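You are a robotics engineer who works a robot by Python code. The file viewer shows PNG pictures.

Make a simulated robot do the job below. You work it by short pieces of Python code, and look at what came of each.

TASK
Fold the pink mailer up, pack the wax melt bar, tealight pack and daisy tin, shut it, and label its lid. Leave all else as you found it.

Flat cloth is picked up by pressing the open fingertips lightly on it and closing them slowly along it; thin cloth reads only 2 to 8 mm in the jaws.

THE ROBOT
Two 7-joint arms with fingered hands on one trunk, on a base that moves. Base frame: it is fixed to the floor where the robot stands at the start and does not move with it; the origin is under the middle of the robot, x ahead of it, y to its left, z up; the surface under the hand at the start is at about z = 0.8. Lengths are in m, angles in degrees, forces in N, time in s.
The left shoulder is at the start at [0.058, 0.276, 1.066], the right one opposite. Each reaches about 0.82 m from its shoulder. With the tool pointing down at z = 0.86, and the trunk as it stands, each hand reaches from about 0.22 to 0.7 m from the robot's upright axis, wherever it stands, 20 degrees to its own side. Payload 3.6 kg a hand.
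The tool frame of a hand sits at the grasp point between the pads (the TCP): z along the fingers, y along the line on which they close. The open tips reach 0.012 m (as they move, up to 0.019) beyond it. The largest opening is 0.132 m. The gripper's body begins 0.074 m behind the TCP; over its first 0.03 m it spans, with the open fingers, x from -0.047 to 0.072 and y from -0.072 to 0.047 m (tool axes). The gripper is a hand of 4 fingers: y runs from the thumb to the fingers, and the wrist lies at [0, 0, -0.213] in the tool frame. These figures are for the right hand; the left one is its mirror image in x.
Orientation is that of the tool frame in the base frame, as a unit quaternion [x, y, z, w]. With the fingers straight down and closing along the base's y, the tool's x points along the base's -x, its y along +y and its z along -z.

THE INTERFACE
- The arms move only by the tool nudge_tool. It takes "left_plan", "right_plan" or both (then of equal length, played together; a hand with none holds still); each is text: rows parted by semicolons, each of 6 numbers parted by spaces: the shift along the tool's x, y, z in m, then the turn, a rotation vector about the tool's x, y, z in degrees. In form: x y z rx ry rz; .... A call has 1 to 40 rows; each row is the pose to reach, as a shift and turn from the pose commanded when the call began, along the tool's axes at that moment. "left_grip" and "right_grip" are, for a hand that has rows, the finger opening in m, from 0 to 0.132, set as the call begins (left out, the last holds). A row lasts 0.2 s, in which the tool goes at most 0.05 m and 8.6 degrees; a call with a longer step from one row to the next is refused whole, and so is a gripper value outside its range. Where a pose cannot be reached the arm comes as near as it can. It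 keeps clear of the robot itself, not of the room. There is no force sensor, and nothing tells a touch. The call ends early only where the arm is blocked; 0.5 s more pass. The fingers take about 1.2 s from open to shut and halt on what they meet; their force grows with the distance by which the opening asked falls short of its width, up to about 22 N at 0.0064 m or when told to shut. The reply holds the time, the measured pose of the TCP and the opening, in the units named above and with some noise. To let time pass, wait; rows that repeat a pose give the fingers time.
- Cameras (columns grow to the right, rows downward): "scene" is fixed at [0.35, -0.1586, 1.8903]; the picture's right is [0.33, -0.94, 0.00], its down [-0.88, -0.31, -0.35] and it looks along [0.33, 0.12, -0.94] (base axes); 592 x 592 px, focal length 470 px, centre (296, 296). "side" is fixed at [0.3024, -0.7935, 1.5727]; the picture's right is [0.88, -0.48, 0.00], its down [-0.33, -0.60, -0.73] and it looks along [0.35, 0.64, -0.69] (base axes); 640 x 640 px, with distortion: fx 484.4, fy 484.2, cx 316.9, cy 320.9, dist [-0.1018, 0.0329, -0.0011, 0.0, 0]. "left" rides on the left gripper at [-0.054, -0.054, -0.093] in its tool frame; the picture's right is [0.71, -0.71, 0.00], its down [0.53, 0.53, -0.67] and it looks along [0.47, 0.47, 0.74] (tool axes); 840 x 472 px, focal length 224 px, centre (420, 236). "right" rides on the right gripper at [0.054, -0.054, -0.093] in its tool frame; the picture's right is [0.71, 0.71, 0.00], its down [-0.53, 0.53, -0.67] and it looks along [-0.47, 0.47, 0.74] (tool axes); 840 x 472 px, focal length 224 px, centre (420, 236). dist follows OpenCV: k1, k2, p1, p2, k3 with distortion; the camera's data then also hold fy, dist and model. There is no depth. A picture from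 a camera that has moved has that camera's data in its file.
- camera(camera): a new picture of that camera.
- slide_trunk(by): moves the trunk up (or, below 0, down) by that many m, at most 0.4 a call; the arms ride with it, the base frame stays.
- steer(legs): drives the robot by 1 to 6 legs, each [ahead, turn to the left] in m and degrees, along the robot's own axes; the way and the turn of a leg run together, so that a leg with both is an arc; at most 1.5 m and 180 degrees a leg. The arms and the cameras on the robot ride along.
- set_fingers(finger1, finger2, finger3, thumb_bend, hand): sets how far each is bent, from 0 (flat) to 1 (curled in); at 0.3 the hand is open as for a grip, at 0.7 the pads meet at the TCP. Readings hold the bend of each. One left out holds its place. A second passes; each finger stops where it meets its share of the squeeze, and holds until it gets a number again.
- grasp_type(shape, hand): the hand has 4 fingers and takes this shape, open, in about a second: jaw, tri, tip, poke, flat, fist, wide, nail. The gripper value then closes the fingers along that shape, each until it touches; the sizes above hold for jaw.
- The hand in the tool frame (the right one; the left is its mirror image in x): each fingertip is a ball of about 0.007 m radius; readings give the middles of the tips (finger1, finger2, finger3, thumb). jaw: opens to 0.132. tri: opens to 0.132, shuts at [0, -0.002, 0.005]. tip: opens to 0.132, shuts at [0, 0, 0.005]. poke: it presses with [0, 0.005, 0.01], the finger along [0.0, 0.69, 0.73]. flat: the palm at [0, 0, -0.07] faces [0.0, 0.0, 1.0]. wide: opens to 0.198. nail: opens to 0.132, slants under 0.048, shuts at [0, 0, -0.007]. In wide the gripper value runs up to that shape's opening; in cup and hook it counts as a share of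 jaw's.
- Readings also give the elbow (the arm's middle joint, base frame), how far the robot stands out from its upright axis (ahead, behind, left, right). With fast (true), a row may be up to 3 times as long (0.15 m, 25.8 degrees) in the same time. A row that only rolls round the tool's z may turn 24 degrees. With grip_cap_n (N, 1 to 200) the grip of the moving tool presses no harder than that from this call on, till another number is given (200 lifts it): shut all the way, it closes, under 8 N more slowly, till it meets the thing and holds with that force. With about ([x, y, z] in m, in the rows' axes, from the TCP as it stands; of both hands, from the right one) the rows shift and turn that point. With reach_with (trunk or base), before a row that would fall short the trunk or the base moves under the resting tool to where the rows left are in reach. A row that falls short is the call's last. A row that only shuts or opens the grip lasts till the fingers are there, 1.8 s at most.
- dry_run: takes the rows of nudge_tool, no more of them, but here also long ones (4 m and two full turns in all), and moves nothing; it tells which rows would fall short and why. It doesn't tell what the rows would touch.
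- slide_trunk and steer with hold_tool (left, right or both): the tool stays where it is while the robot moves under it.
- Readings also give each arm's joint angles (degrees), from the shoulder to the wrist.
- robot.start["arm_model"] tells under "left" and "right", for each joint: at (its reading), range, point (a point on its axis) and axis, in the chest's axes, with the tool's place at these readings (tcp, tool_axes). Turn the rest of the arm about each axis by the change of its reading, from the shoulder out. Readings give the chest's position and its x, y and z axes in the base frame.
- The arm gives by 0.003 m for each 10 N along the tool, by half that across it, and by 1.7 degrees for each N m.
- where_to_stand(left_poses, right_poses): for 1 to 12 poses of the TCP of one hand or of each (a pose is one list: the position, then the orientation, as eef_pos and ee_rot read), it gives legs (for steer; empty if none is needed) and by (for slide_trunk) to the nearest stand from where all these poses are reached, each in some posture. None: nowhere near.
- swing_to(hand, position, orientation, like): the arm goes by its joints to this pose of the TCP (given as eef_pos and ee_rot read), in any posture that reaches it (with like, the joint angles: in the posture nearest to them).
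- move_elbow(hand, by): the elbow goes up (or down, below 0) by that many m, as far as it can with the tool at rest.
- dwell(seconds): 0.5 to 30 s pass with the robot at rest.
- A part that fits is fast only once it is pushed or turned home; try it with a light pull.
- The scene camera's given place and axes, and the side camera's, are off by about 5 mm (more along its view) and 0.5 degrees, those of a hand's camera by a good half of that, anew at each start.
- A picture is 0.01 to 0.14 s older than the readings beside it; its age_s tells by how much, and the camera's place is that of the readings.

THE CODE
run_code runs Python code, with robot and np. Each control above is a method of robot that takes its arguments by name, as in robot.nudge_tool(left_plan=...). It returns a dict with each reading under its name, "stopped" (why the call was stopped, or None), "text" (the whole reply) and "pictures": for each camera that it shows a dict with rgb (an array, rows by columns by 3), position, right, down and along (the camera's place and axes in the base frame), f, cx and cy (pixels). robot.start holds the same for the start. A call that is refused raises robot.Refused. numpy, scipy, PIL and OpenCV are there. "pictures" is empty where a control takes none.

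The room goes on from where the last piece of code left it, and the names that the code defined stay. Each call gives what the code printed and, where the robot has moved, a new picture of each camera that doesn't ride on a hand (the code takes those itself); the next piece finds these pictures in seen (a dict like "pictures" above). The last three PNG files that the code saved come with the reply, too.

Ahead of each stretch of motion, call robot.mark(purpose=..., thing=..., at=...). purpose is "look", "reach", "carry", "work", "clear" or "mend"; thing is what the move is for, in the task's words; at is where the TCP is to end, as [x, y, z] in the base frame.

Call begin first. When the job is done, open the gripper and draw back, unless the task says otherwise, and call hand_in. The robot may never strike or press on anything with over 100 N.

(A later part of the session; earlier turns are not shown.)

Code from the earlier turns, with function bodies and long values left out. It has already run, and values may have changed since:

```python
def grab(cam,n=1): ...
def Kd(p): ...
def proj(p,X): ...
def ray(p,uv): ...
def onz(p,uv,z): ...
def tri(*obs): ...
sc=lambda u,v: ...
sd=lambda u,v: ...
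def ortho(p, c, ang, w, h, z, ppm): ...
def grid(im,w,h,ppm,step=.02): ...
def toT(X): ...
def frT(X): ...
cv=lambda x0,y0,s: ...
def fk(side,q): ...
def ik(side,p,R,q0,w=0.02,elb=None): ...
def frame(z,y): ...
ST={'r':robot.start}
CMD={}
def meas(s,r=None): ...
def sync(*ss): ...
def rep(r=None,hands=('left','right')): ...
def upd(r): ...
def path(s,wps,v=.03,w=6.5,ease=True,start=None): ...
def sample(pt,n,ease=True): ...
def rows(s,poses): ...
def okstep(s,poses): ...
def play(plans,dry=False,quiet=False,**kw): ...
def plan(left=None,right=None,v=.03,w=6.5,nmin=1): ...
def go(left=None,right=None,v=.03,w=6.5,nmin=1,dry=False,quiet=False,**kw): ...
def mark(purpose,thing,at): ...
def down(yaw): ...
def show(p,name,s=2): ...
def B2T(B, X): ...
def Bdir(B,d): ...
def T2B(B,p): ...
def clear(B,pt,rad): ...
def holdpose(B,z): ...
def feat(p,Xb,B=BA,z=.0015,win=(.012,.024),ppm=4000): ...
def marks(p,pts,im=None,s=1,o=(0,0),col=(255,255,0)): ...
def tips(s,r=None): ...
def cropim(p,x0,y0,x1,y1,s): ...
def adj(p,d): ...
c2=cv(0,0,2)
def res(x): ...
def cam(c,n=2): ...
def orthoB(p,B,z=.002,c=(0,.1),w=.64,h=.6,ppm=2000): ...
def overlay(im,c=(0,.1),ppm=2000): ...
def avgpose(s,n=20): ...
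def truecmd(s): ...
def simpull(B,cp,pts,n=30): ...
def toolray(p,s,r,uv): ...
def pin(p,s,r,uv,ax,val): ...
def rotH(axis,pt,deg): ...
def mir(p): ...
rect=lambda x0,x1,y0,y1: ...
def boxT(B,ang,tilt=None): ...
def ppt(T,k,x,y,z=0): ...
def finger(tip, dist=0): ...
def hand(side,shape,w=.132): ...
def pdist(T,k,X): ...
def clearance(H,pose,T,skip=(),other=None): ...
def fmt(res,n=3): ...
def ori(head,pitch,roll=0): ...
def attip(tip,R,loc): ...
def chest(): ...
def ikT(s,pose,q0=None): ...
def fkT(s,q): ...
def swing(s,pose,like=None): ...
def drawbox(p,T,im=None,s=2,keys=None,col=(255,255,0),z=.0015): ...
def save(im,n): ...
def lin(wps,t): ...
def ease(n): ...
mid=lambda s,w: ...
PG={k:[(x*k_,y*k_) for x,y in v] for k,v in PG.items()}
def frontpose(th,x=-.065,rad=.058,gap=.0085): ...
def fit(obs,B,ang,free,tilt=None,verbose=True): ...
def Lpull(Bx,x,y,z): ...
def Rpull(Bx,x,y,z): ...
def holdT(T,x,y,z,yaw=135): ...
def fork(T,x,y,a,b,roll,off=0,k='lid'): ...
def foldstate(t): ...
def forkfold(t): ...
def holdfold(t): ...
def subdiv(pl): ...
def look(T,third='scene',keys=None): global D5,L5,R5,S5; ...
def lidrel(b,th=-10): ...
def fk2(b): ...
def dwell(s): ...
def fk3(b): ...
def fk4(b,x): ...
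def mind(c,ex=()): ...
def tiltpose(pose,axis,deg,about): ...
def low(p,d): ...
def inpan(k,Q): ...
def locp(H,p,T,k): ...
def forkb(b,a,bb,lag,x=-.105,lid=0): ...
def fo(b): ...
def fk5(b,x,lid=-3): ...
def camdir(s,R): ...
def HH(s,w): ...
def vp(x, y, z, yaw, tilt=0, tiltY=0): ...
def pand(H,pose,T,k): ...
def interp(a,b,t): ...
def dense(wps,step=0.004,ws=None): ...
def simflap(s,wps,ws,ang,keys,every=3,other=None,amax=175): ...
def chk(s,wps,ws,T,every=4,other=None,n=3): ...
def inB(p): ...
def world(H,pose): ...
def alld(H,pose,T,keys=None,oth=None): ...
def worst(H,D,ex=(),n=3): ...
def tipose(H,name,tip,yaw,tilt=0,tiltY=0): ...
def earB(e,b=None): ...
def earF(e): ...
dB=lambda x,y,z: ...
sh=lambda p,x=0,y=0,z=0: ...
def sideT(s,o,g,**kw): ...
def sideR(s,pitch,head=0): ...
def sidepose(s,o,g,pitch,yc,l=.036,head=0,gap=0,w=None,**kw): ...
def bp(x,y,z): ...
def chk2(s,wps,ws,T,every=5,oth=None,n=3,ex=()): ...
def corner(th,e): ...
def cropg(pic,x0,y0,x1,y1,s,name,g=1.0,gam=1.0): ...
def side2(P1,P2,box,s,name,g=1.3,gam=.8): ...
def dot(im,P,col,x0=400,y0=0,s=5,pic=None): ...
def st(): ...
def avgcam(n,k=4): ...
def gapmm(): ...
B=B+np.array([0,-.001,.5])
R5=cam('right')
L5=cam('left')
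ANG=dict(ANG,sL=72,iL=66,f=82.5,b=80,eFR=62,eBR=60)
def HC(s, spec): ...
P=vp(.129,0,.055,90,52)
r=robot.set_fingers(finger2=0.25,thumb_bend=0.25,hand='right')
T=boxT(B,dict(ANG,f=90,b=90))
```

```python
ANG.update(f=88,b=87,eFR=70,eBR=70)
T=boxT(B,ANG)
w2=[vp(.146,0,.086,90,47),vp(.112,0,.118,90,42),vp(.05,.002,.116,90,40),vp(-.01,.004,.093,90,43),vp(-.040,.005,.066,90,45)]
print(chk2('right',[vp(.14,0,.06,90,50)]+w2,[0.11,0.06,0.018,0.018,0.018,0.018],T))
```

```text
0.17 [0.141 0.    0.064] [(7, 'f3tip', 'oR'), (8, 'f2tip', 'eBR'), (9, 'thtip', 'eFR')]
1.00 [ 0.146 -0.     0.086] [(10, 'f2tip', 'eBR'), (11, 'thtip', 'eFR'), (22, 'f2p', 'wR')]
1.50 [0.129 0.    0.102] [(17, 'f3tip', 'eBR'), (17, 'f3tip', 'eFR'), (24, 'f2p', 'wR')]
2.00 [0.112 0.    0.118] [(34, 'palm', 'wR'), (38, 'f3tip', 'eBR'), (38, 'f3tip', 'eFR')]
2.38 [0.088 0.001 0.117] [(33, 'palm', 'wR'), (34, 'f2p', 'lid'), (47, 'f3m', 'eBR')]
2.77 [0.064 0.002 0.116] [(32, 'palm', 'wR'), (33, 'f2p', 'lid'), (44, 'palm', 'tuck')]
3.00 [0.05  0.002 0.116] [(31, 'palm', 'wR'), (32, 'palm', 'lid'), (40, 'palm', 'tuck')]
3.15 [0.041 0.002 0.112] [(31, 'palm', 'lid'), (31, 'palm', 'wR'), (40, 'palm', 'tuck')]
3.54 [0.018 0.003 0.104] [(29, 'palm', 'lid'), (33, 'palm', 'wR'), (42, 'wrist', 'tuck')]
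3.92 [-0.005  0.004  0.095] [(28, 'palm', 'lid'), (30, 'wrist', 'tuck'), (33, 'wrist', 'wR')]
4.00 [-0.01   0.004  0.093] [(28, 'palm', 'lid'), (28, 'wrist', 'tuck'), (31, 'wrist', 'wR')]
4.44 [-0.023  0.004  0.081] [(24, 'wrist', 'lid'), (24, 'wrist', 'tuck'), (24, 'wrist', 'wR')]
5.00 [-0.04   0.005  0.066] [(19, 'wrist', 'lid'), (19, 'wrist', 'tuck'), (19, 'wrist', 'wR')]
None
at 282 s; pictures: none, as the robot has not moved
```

```python
mark('reach','pink mailer: left inner wall',vp(-.040,.005,.066,90,45)[0])
r=go(right=[vp(.14,0,.06,90,50)],v=0.015,nmin=2)
r=go(right=w2,v=0.03,w=5,right_grip=0.018)
st()
T=boxT(B,ANG)
look(T)
```

```text
TEXT ["right joints allow a turn about the tool's z of: [150.0, -190.0]"]
right p [ 0.5165 -0.508   0.8585] err mm [-0.9 -0.  -1.5] rot err [ 0.1  0.  -0.1] w 0.0801 q [6.0, 48.2, -39.7, 109.7, 84.4, -50.3, 25.7] elbow [ 0.315 -0.865  1.061]
TEXT ["right joints allow a turn about the tool's z of: [140.0, -360.0]"]
right p [ 0.5174 -0.3282  0.866 ] err mm [-0.4 -0.3 -0. ] rot err [-0.  -0.1  0.1] w 0.0178 q [21.0, 24.0, -54.3, 105.3, 52.4, -55.6, 58.8] elbow [ 0.387 -0.735  1.012]
R [-0.0397  0.0046  0.066 ] f1 [-0.054   0.0042  0.0724]  L [-0.1235  0.0052  0.0771] [array([-0.1129, -0.005 ,  0.0826]), array([-0.1134,  0.0169,  0.0827]), array([-0.1269,  0.0164,  0.0651])]
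at 286 s; pictures: scene, side, a.png, b.png, c.png
```

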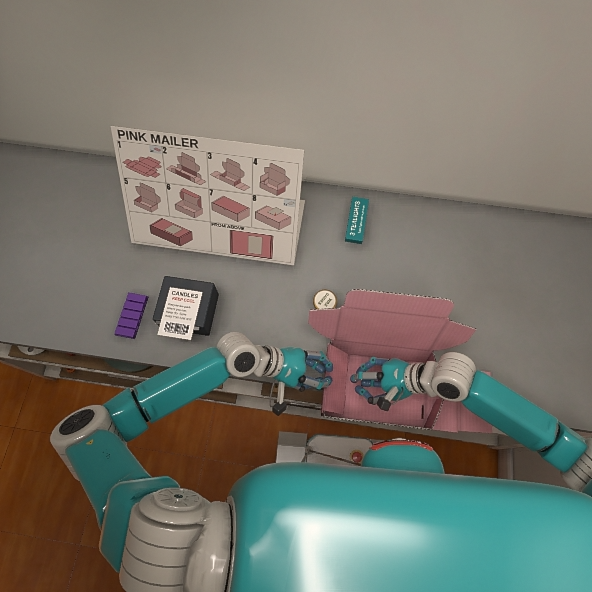

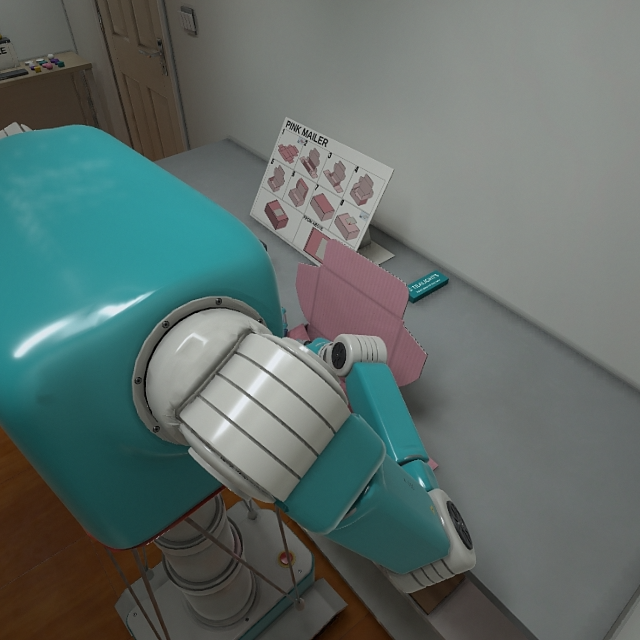

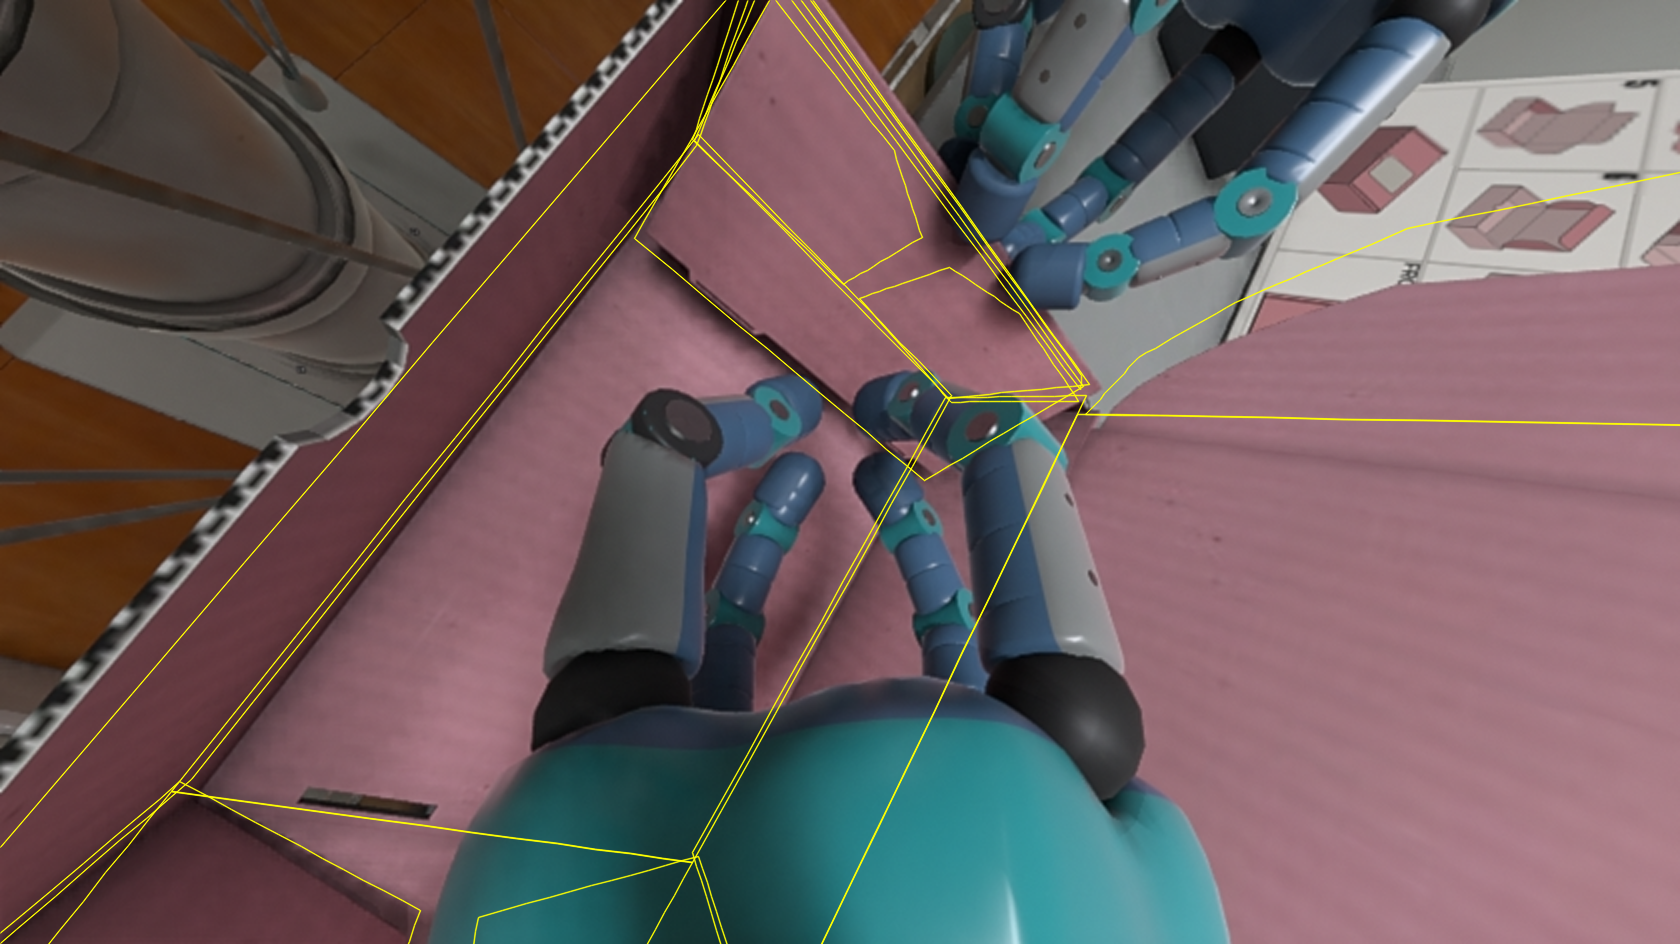

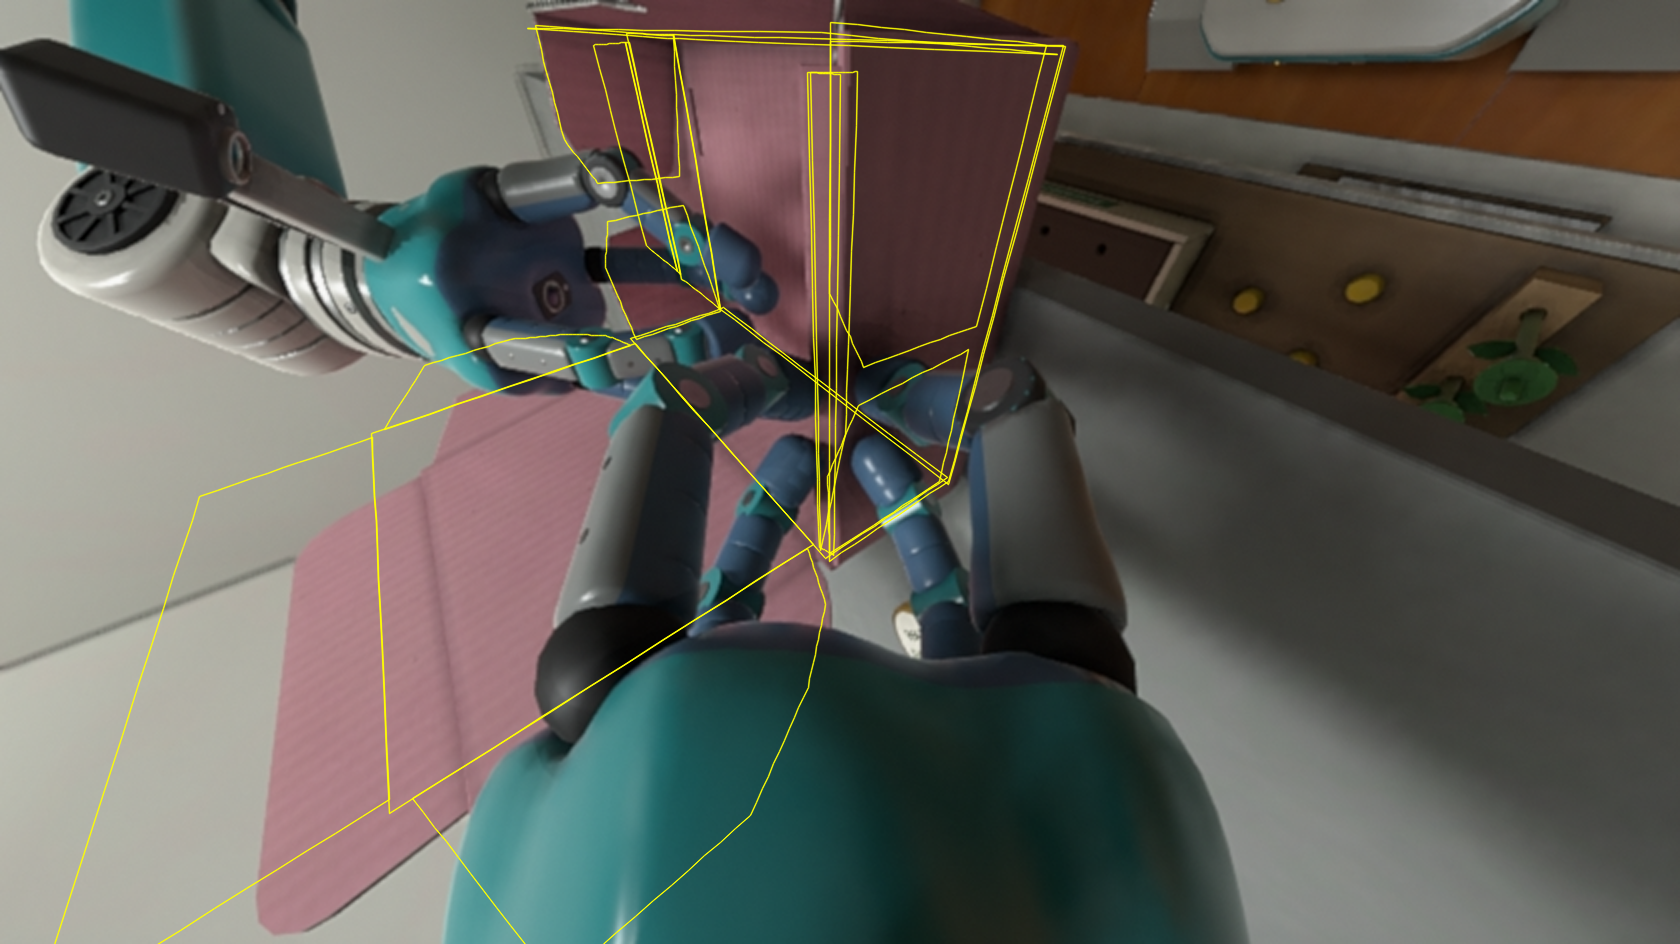

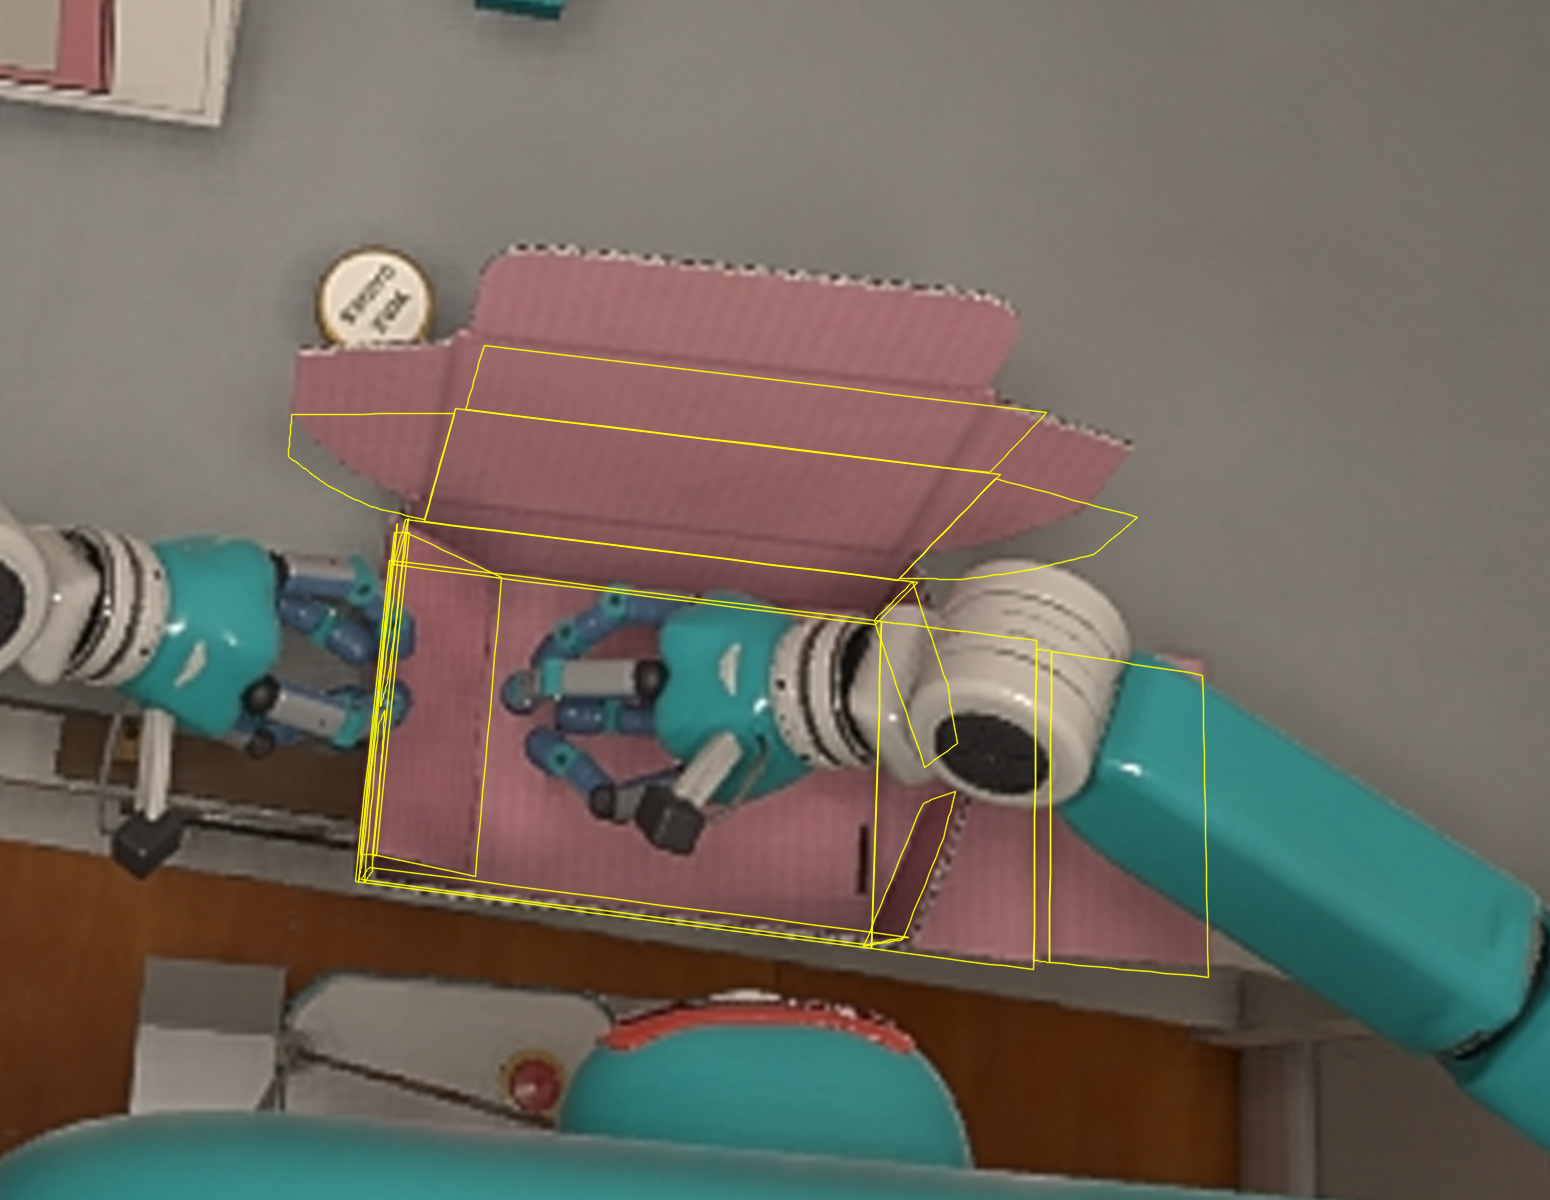

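```python
def gb(pic,uv,h=0.0025): return np.round(inB(toT(onz(pic,uv,0.8+h))),4)
for uv in ((367,804),(200,785),(420,520),(640,250),(815,670),(850,610)):
    print(uv,gb(R5,c2(*uv)))
for uv in ((1078,42),(1015,280),(955,485)):
    print('L',uv,gb(L5,c2(*uv),0.0))
cropg(R5,300,0,580,250,5,'a.png',1.2,0.8)
cropg(L5,380,0,560,300,4,'b.png',1.3,0.7)
```

```text
(367, 804) [ 0.1117 -0.0361  0.0025]
(200, 785) [ 0.113  -0.0701  0.0025]
(420, 520) [ 0.0353 -0.0682  0.0025]
(640, 250) [-0.0695 -0.0665  0.0025]
(815, 670) [0.03   0.0822 0.0025]
(850, 610) [-0.      0.0833  0.0025]
L (1078, 42) [-0.1161 -0.0746  0.    ]
L (1015, 280) [-0.1174 -0.0196  0.    ]
L (955, 485) [-0.1167  0.075   0.    ]
at 286 s; pictures: a.png, b.png
```

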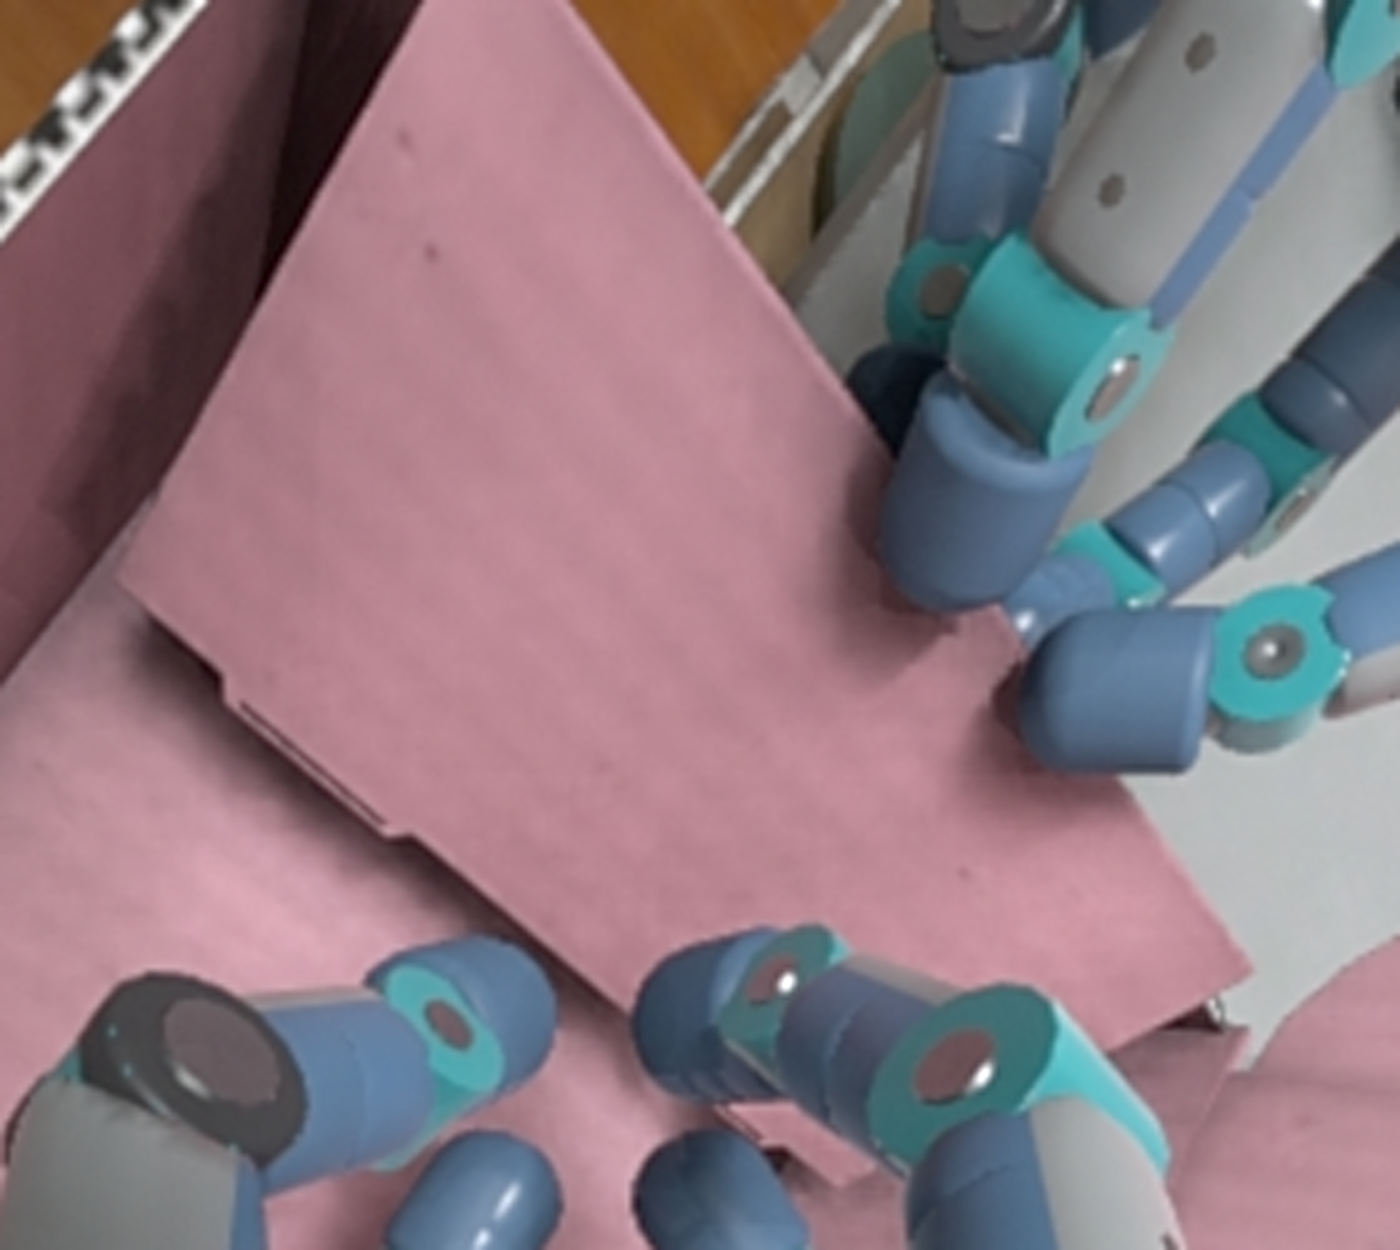

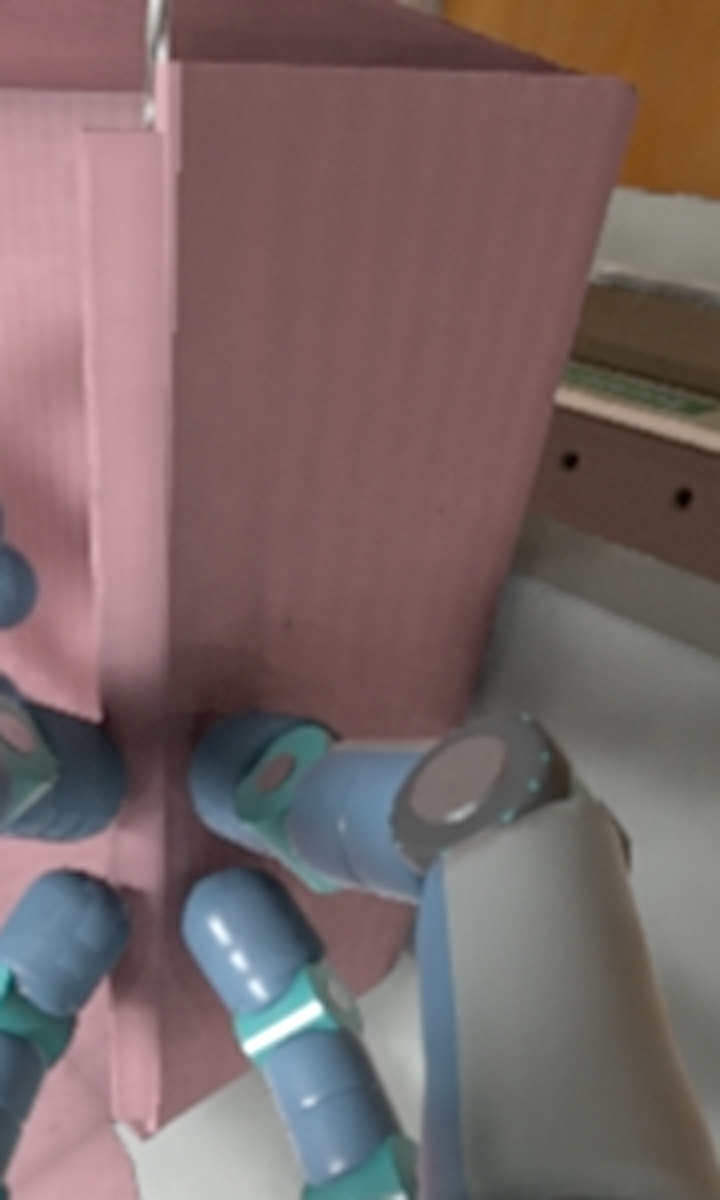

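```python
L0=CMD['left']; print(np.round(inB(L0[0]),4))
mark('work','pink mailer: left inner wall to its slots',vp(-.078,.005,.031,90,45)[0])
pr=plan(right=[vp(-.063,.005,.050,90,45),vp(-.070,.005,.038,90,45),vp(-.078,.005,.031,90,45)],v=0.007)['right']
n=len(pr); print(n,[np.round(inB(p[0]),3).tolist() for p in pr])
pl=[sh(L0,z=0.0062*np.clip((inB(p[0])[2]-0.046)/(0.034-0.046),0,1)) for p in pr]
r=play({'left':pl,'right':pr})
st()
def lk():
    global R5,L5
    R5=avgcam('right',3); L5=avgcam('left',3)
    cropg(R5,250,30,590,290,5,'a.png',1.25,0.75)
    cropg(L5,260,0,600,300,4,'b.png',1.3,0.7)
lk()
```

```text
[-0.1247  0.0048  0.072 ]
8 [[-0.045, 0.005, 0.064], [-0.051, 0.005, 0.061], [-0.057, 0.005, 0.056], [-0.062, 0.005, 0.051], [-0.066, 0.005, 0.045], [-0.07, 0.005, 0.038], [-0.074, 0.005, 0.034], [-0.078, 0.005, 0.031]]
TEXT ["left joints allow a turn about the tool's z of: [160.0, -190.0]", "right joints allow a turn about the tool's z of: [130.0, -360.0]"]
left p [ 0.5155 -0.2431  0.878 ] err mm [ 0.1  0.1 -0.2] rot err [ 0.3 -0.1  0. ] w 0.0185 q [18.6, 47.4, -51.6, 109.6, 84.1, -44.3, -11.1] elbow [0.308 0.13  1.074]
right p [ 0.5192 -0.2927  0.8348] err mm [ 2.3 -2.8  3.8] rot err [0.5 0.1 0.1] w 0.019 q [22.0, 17.5, -56.6, 95.4, 50.9, -51.6, 56.1] elbow [ 0.392 -0.702  1.004]
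R [-0.0752  0.0073  0.0348] f1 [-0.085   0.0069  0.0418]  L [-0.1248  0.0049  0.078 ] [array([-0.1142, -0.0053,  0.0835]), array([-0.1148,  0.0154,  0.0827]), array([-0.1277,  0.0164,  0.0653])]
at 288 s; pictures: scene, side, a.png, b.png
```

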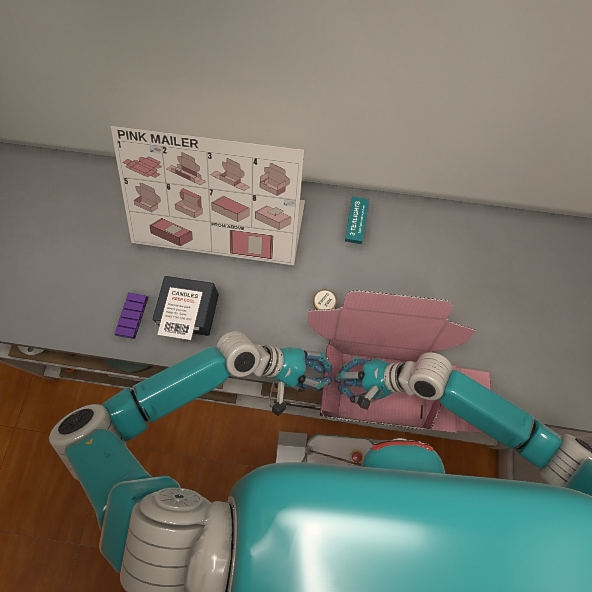

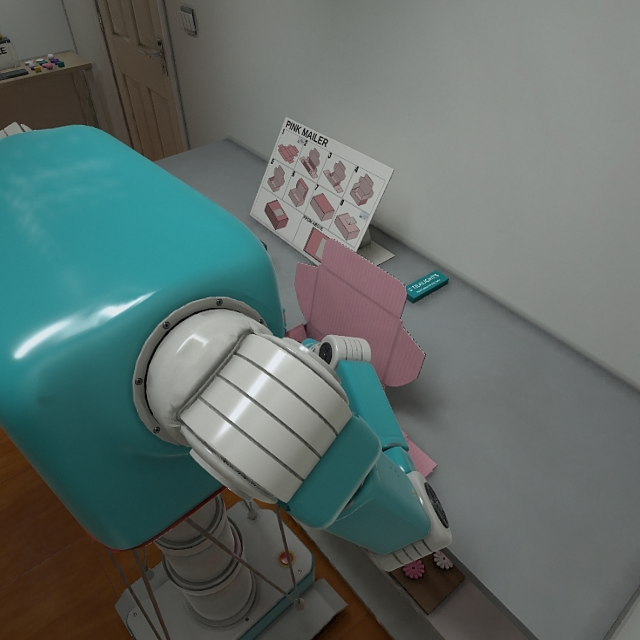

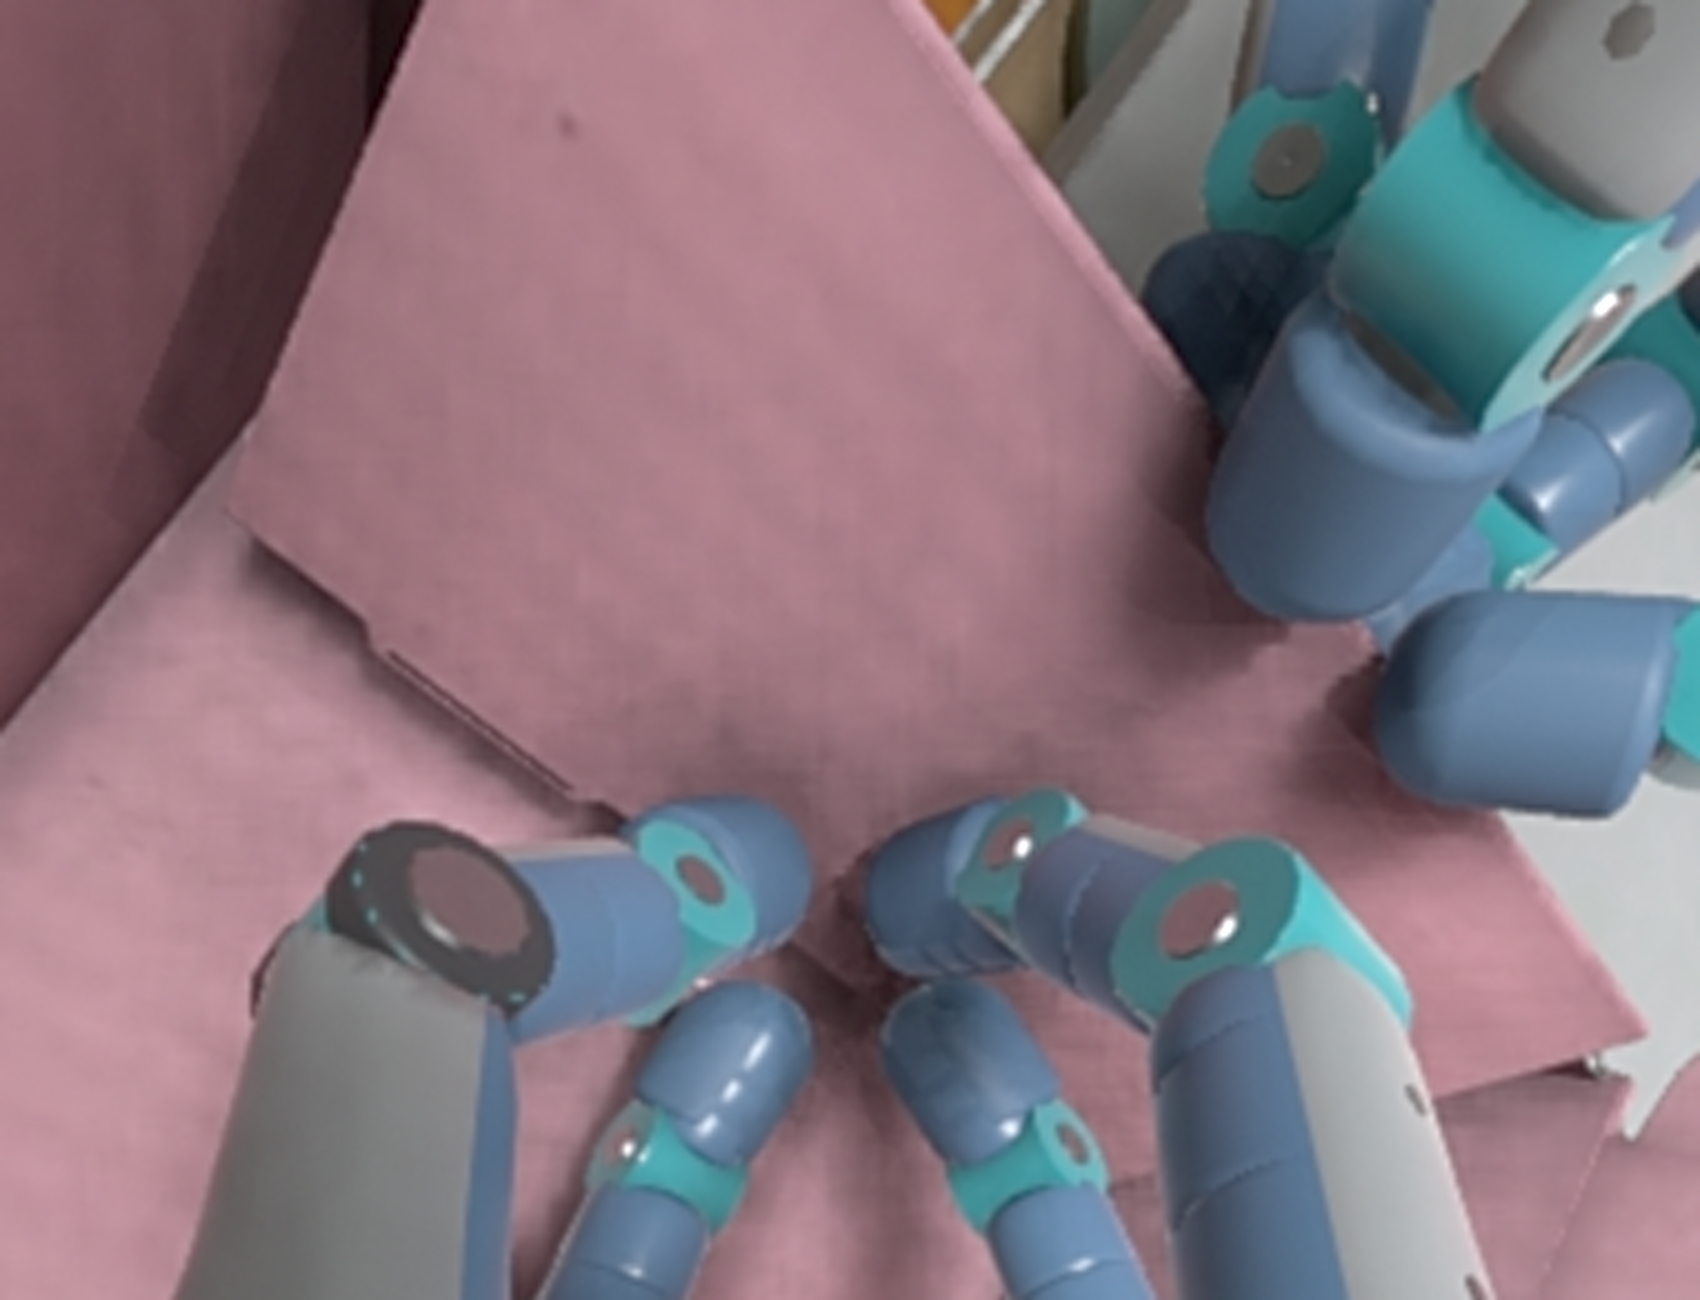

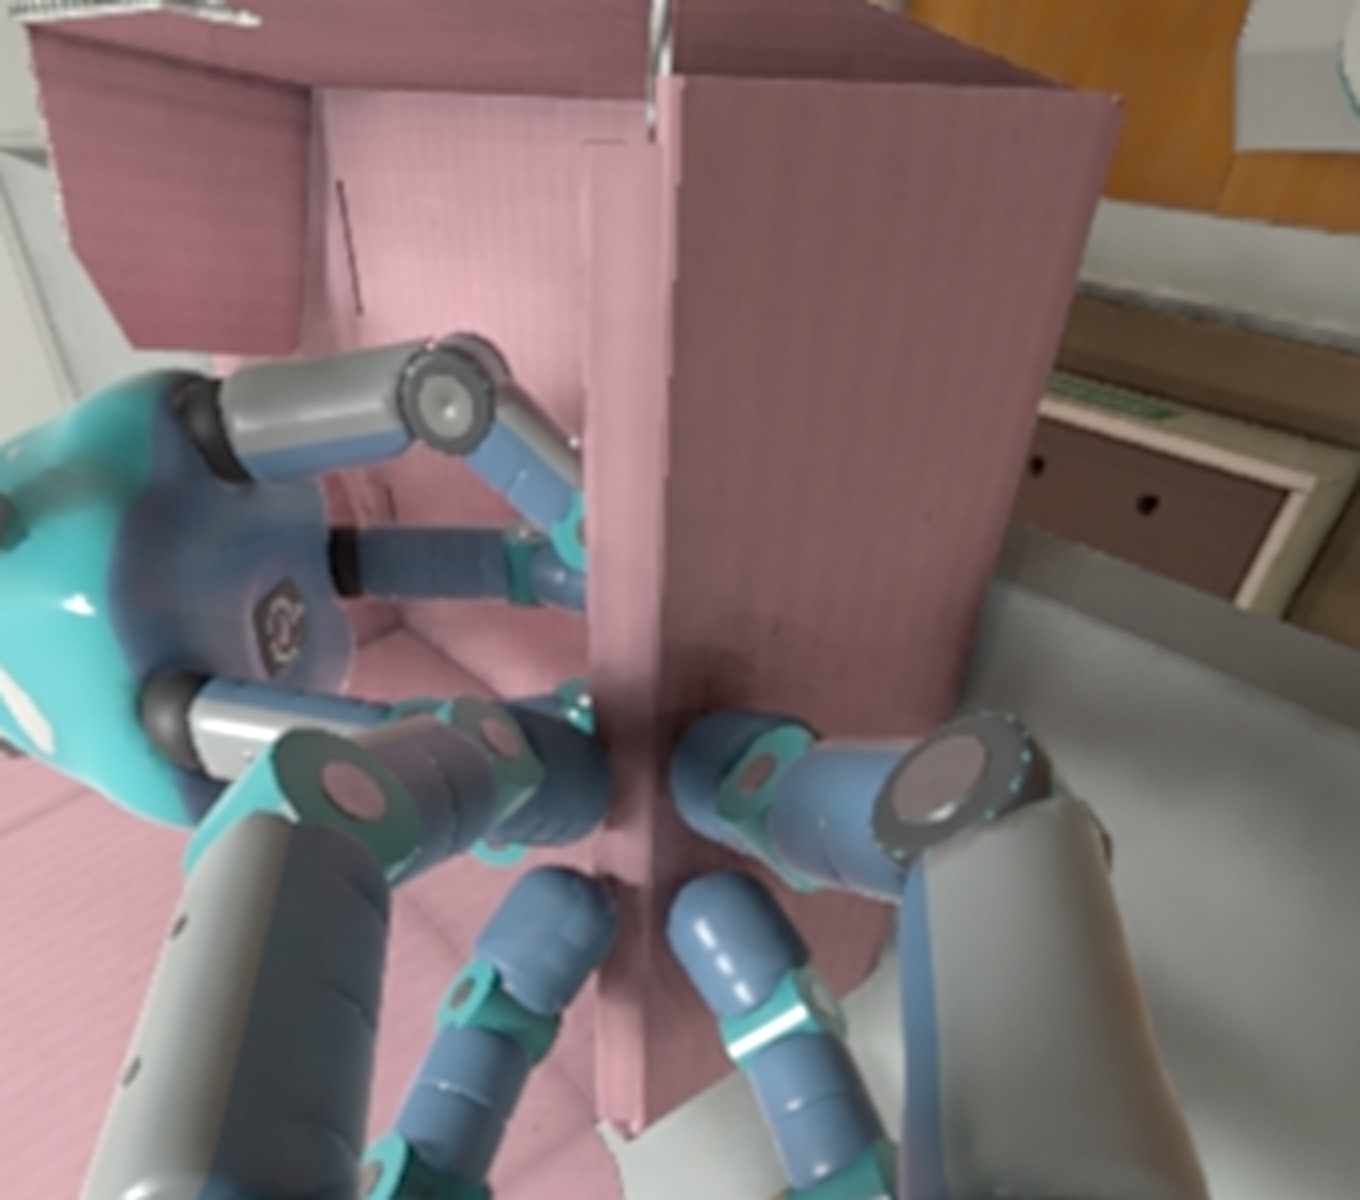

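```python
dwell(0.5); st()
print(ST['r']['right_fingertips'],ST['r']['left_fingertips'])
def ray_box(pic,uv):
    o=inB(toT(np.array(pic['position']))); p=inB(toT(onz(pic,uv,0.8))); d=p-o
    return o,d/np.linalg.norm(d)
def atY(pic,uv,Y):
    o,d=ray_box(pic,uv); return np.round(o+d*(Y-o[1])/d[1],4)
def atZ(pic,uv,Z):
    o,d=ray_box(pic,uv); return np.round(o+d*(Z-o[2])/d[2],4)
ca=cv(250,30,5)
print(ray_box(R5,ca(228,512)))
for Z in (0.003,0.006,0.009,0.012,0.015):
    print(Z,atZ(R5,ca(228,512),Z),atZ(R5,ca(370,648),Z),atZ(R5,ca(575,802),Z))
print('crease',atZ(R5,ca(0,735),0.0025),atZ(R5,ca(250,425),0.0025))
print('top',atZ(R5,ca(1645,1035),0.074),atZ(R5,ca(915,0),0.074))
print(np.round(PG['iL'],4),np.round(PG['sL'],4))
lk()
```

```text
R [-0.0751  0.0072  0.035 ] f1 [-0.0857  0.0067  0.0404]  L [-0.125  0.005  0.078] [array([-0.1135, -0.0058,  0.0827]), array([-0.115 ,  0.0154,  0.0827]), array([-0.1279,  0.0164,  0.0653])]
[[0.0113, -0.0005, 0.0038], [-0.0004, 0.0147, 0.0049], [-0.0151, -0.0004, 0.0049], [0.0007, -0.0154, 0.005]] [[-0.0154, -0.0004, 0.0058], [-0.0001, 0.0143, 0.0053], [0.0163, 0.0, 0.006], [0.0001, -0.0165, 0.0053]]
(array([-0.0463, -0.0489,  0.1412]), array([-0.2545, -0.1331, -0.9579]))
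0.003 [-0.083  -0.0681  0.003 ] [-0.0806 -0.0502  0.003 ] [-0.0807 -0.0225  0.003 ]
0.006 [-0.0822 -0.0677  0.006 ] [-0.0798 -0.0502  0.006 ] [-0.08   -0.0231  0.006 ]
0.009 [-0.0814 -0.0673  0.009 ] [-0.0791 -0.0502  0.009 ] [-0.0792 -0.0237  0.009 ]
0.012 [-0.0806 -0.0669  0.012 ] [-0.0783 -0.0501  0.012 ] [-0.0785 -0.0242  0.012 ]
0.015 [-0.0798 -0.0664  0.015 ] [-0.0776 -0.0501  0.015 ] [-0.0777 -0.0248  0.015 ]
crease [-0.0512 -0.0711  0.0025] [-0.0921 -0.0714  0.0025]
top [-0.1199  0.0819  0.074 ] [-0.12   -0.0469  0.074 ]
[[-0.1932  0.0699]
 [-0.2626  0.0674]
 [-0.2626 -0.0674]
 [-0.1932 -0.0699]] [[-0.1932 -0.0699]
 [-0.1863 -0.0699]
 [-0.1863  0.0699]
 [-0.1932  0.0699]]
at 289 s; pictures: scene, side, a.png, b.png
```

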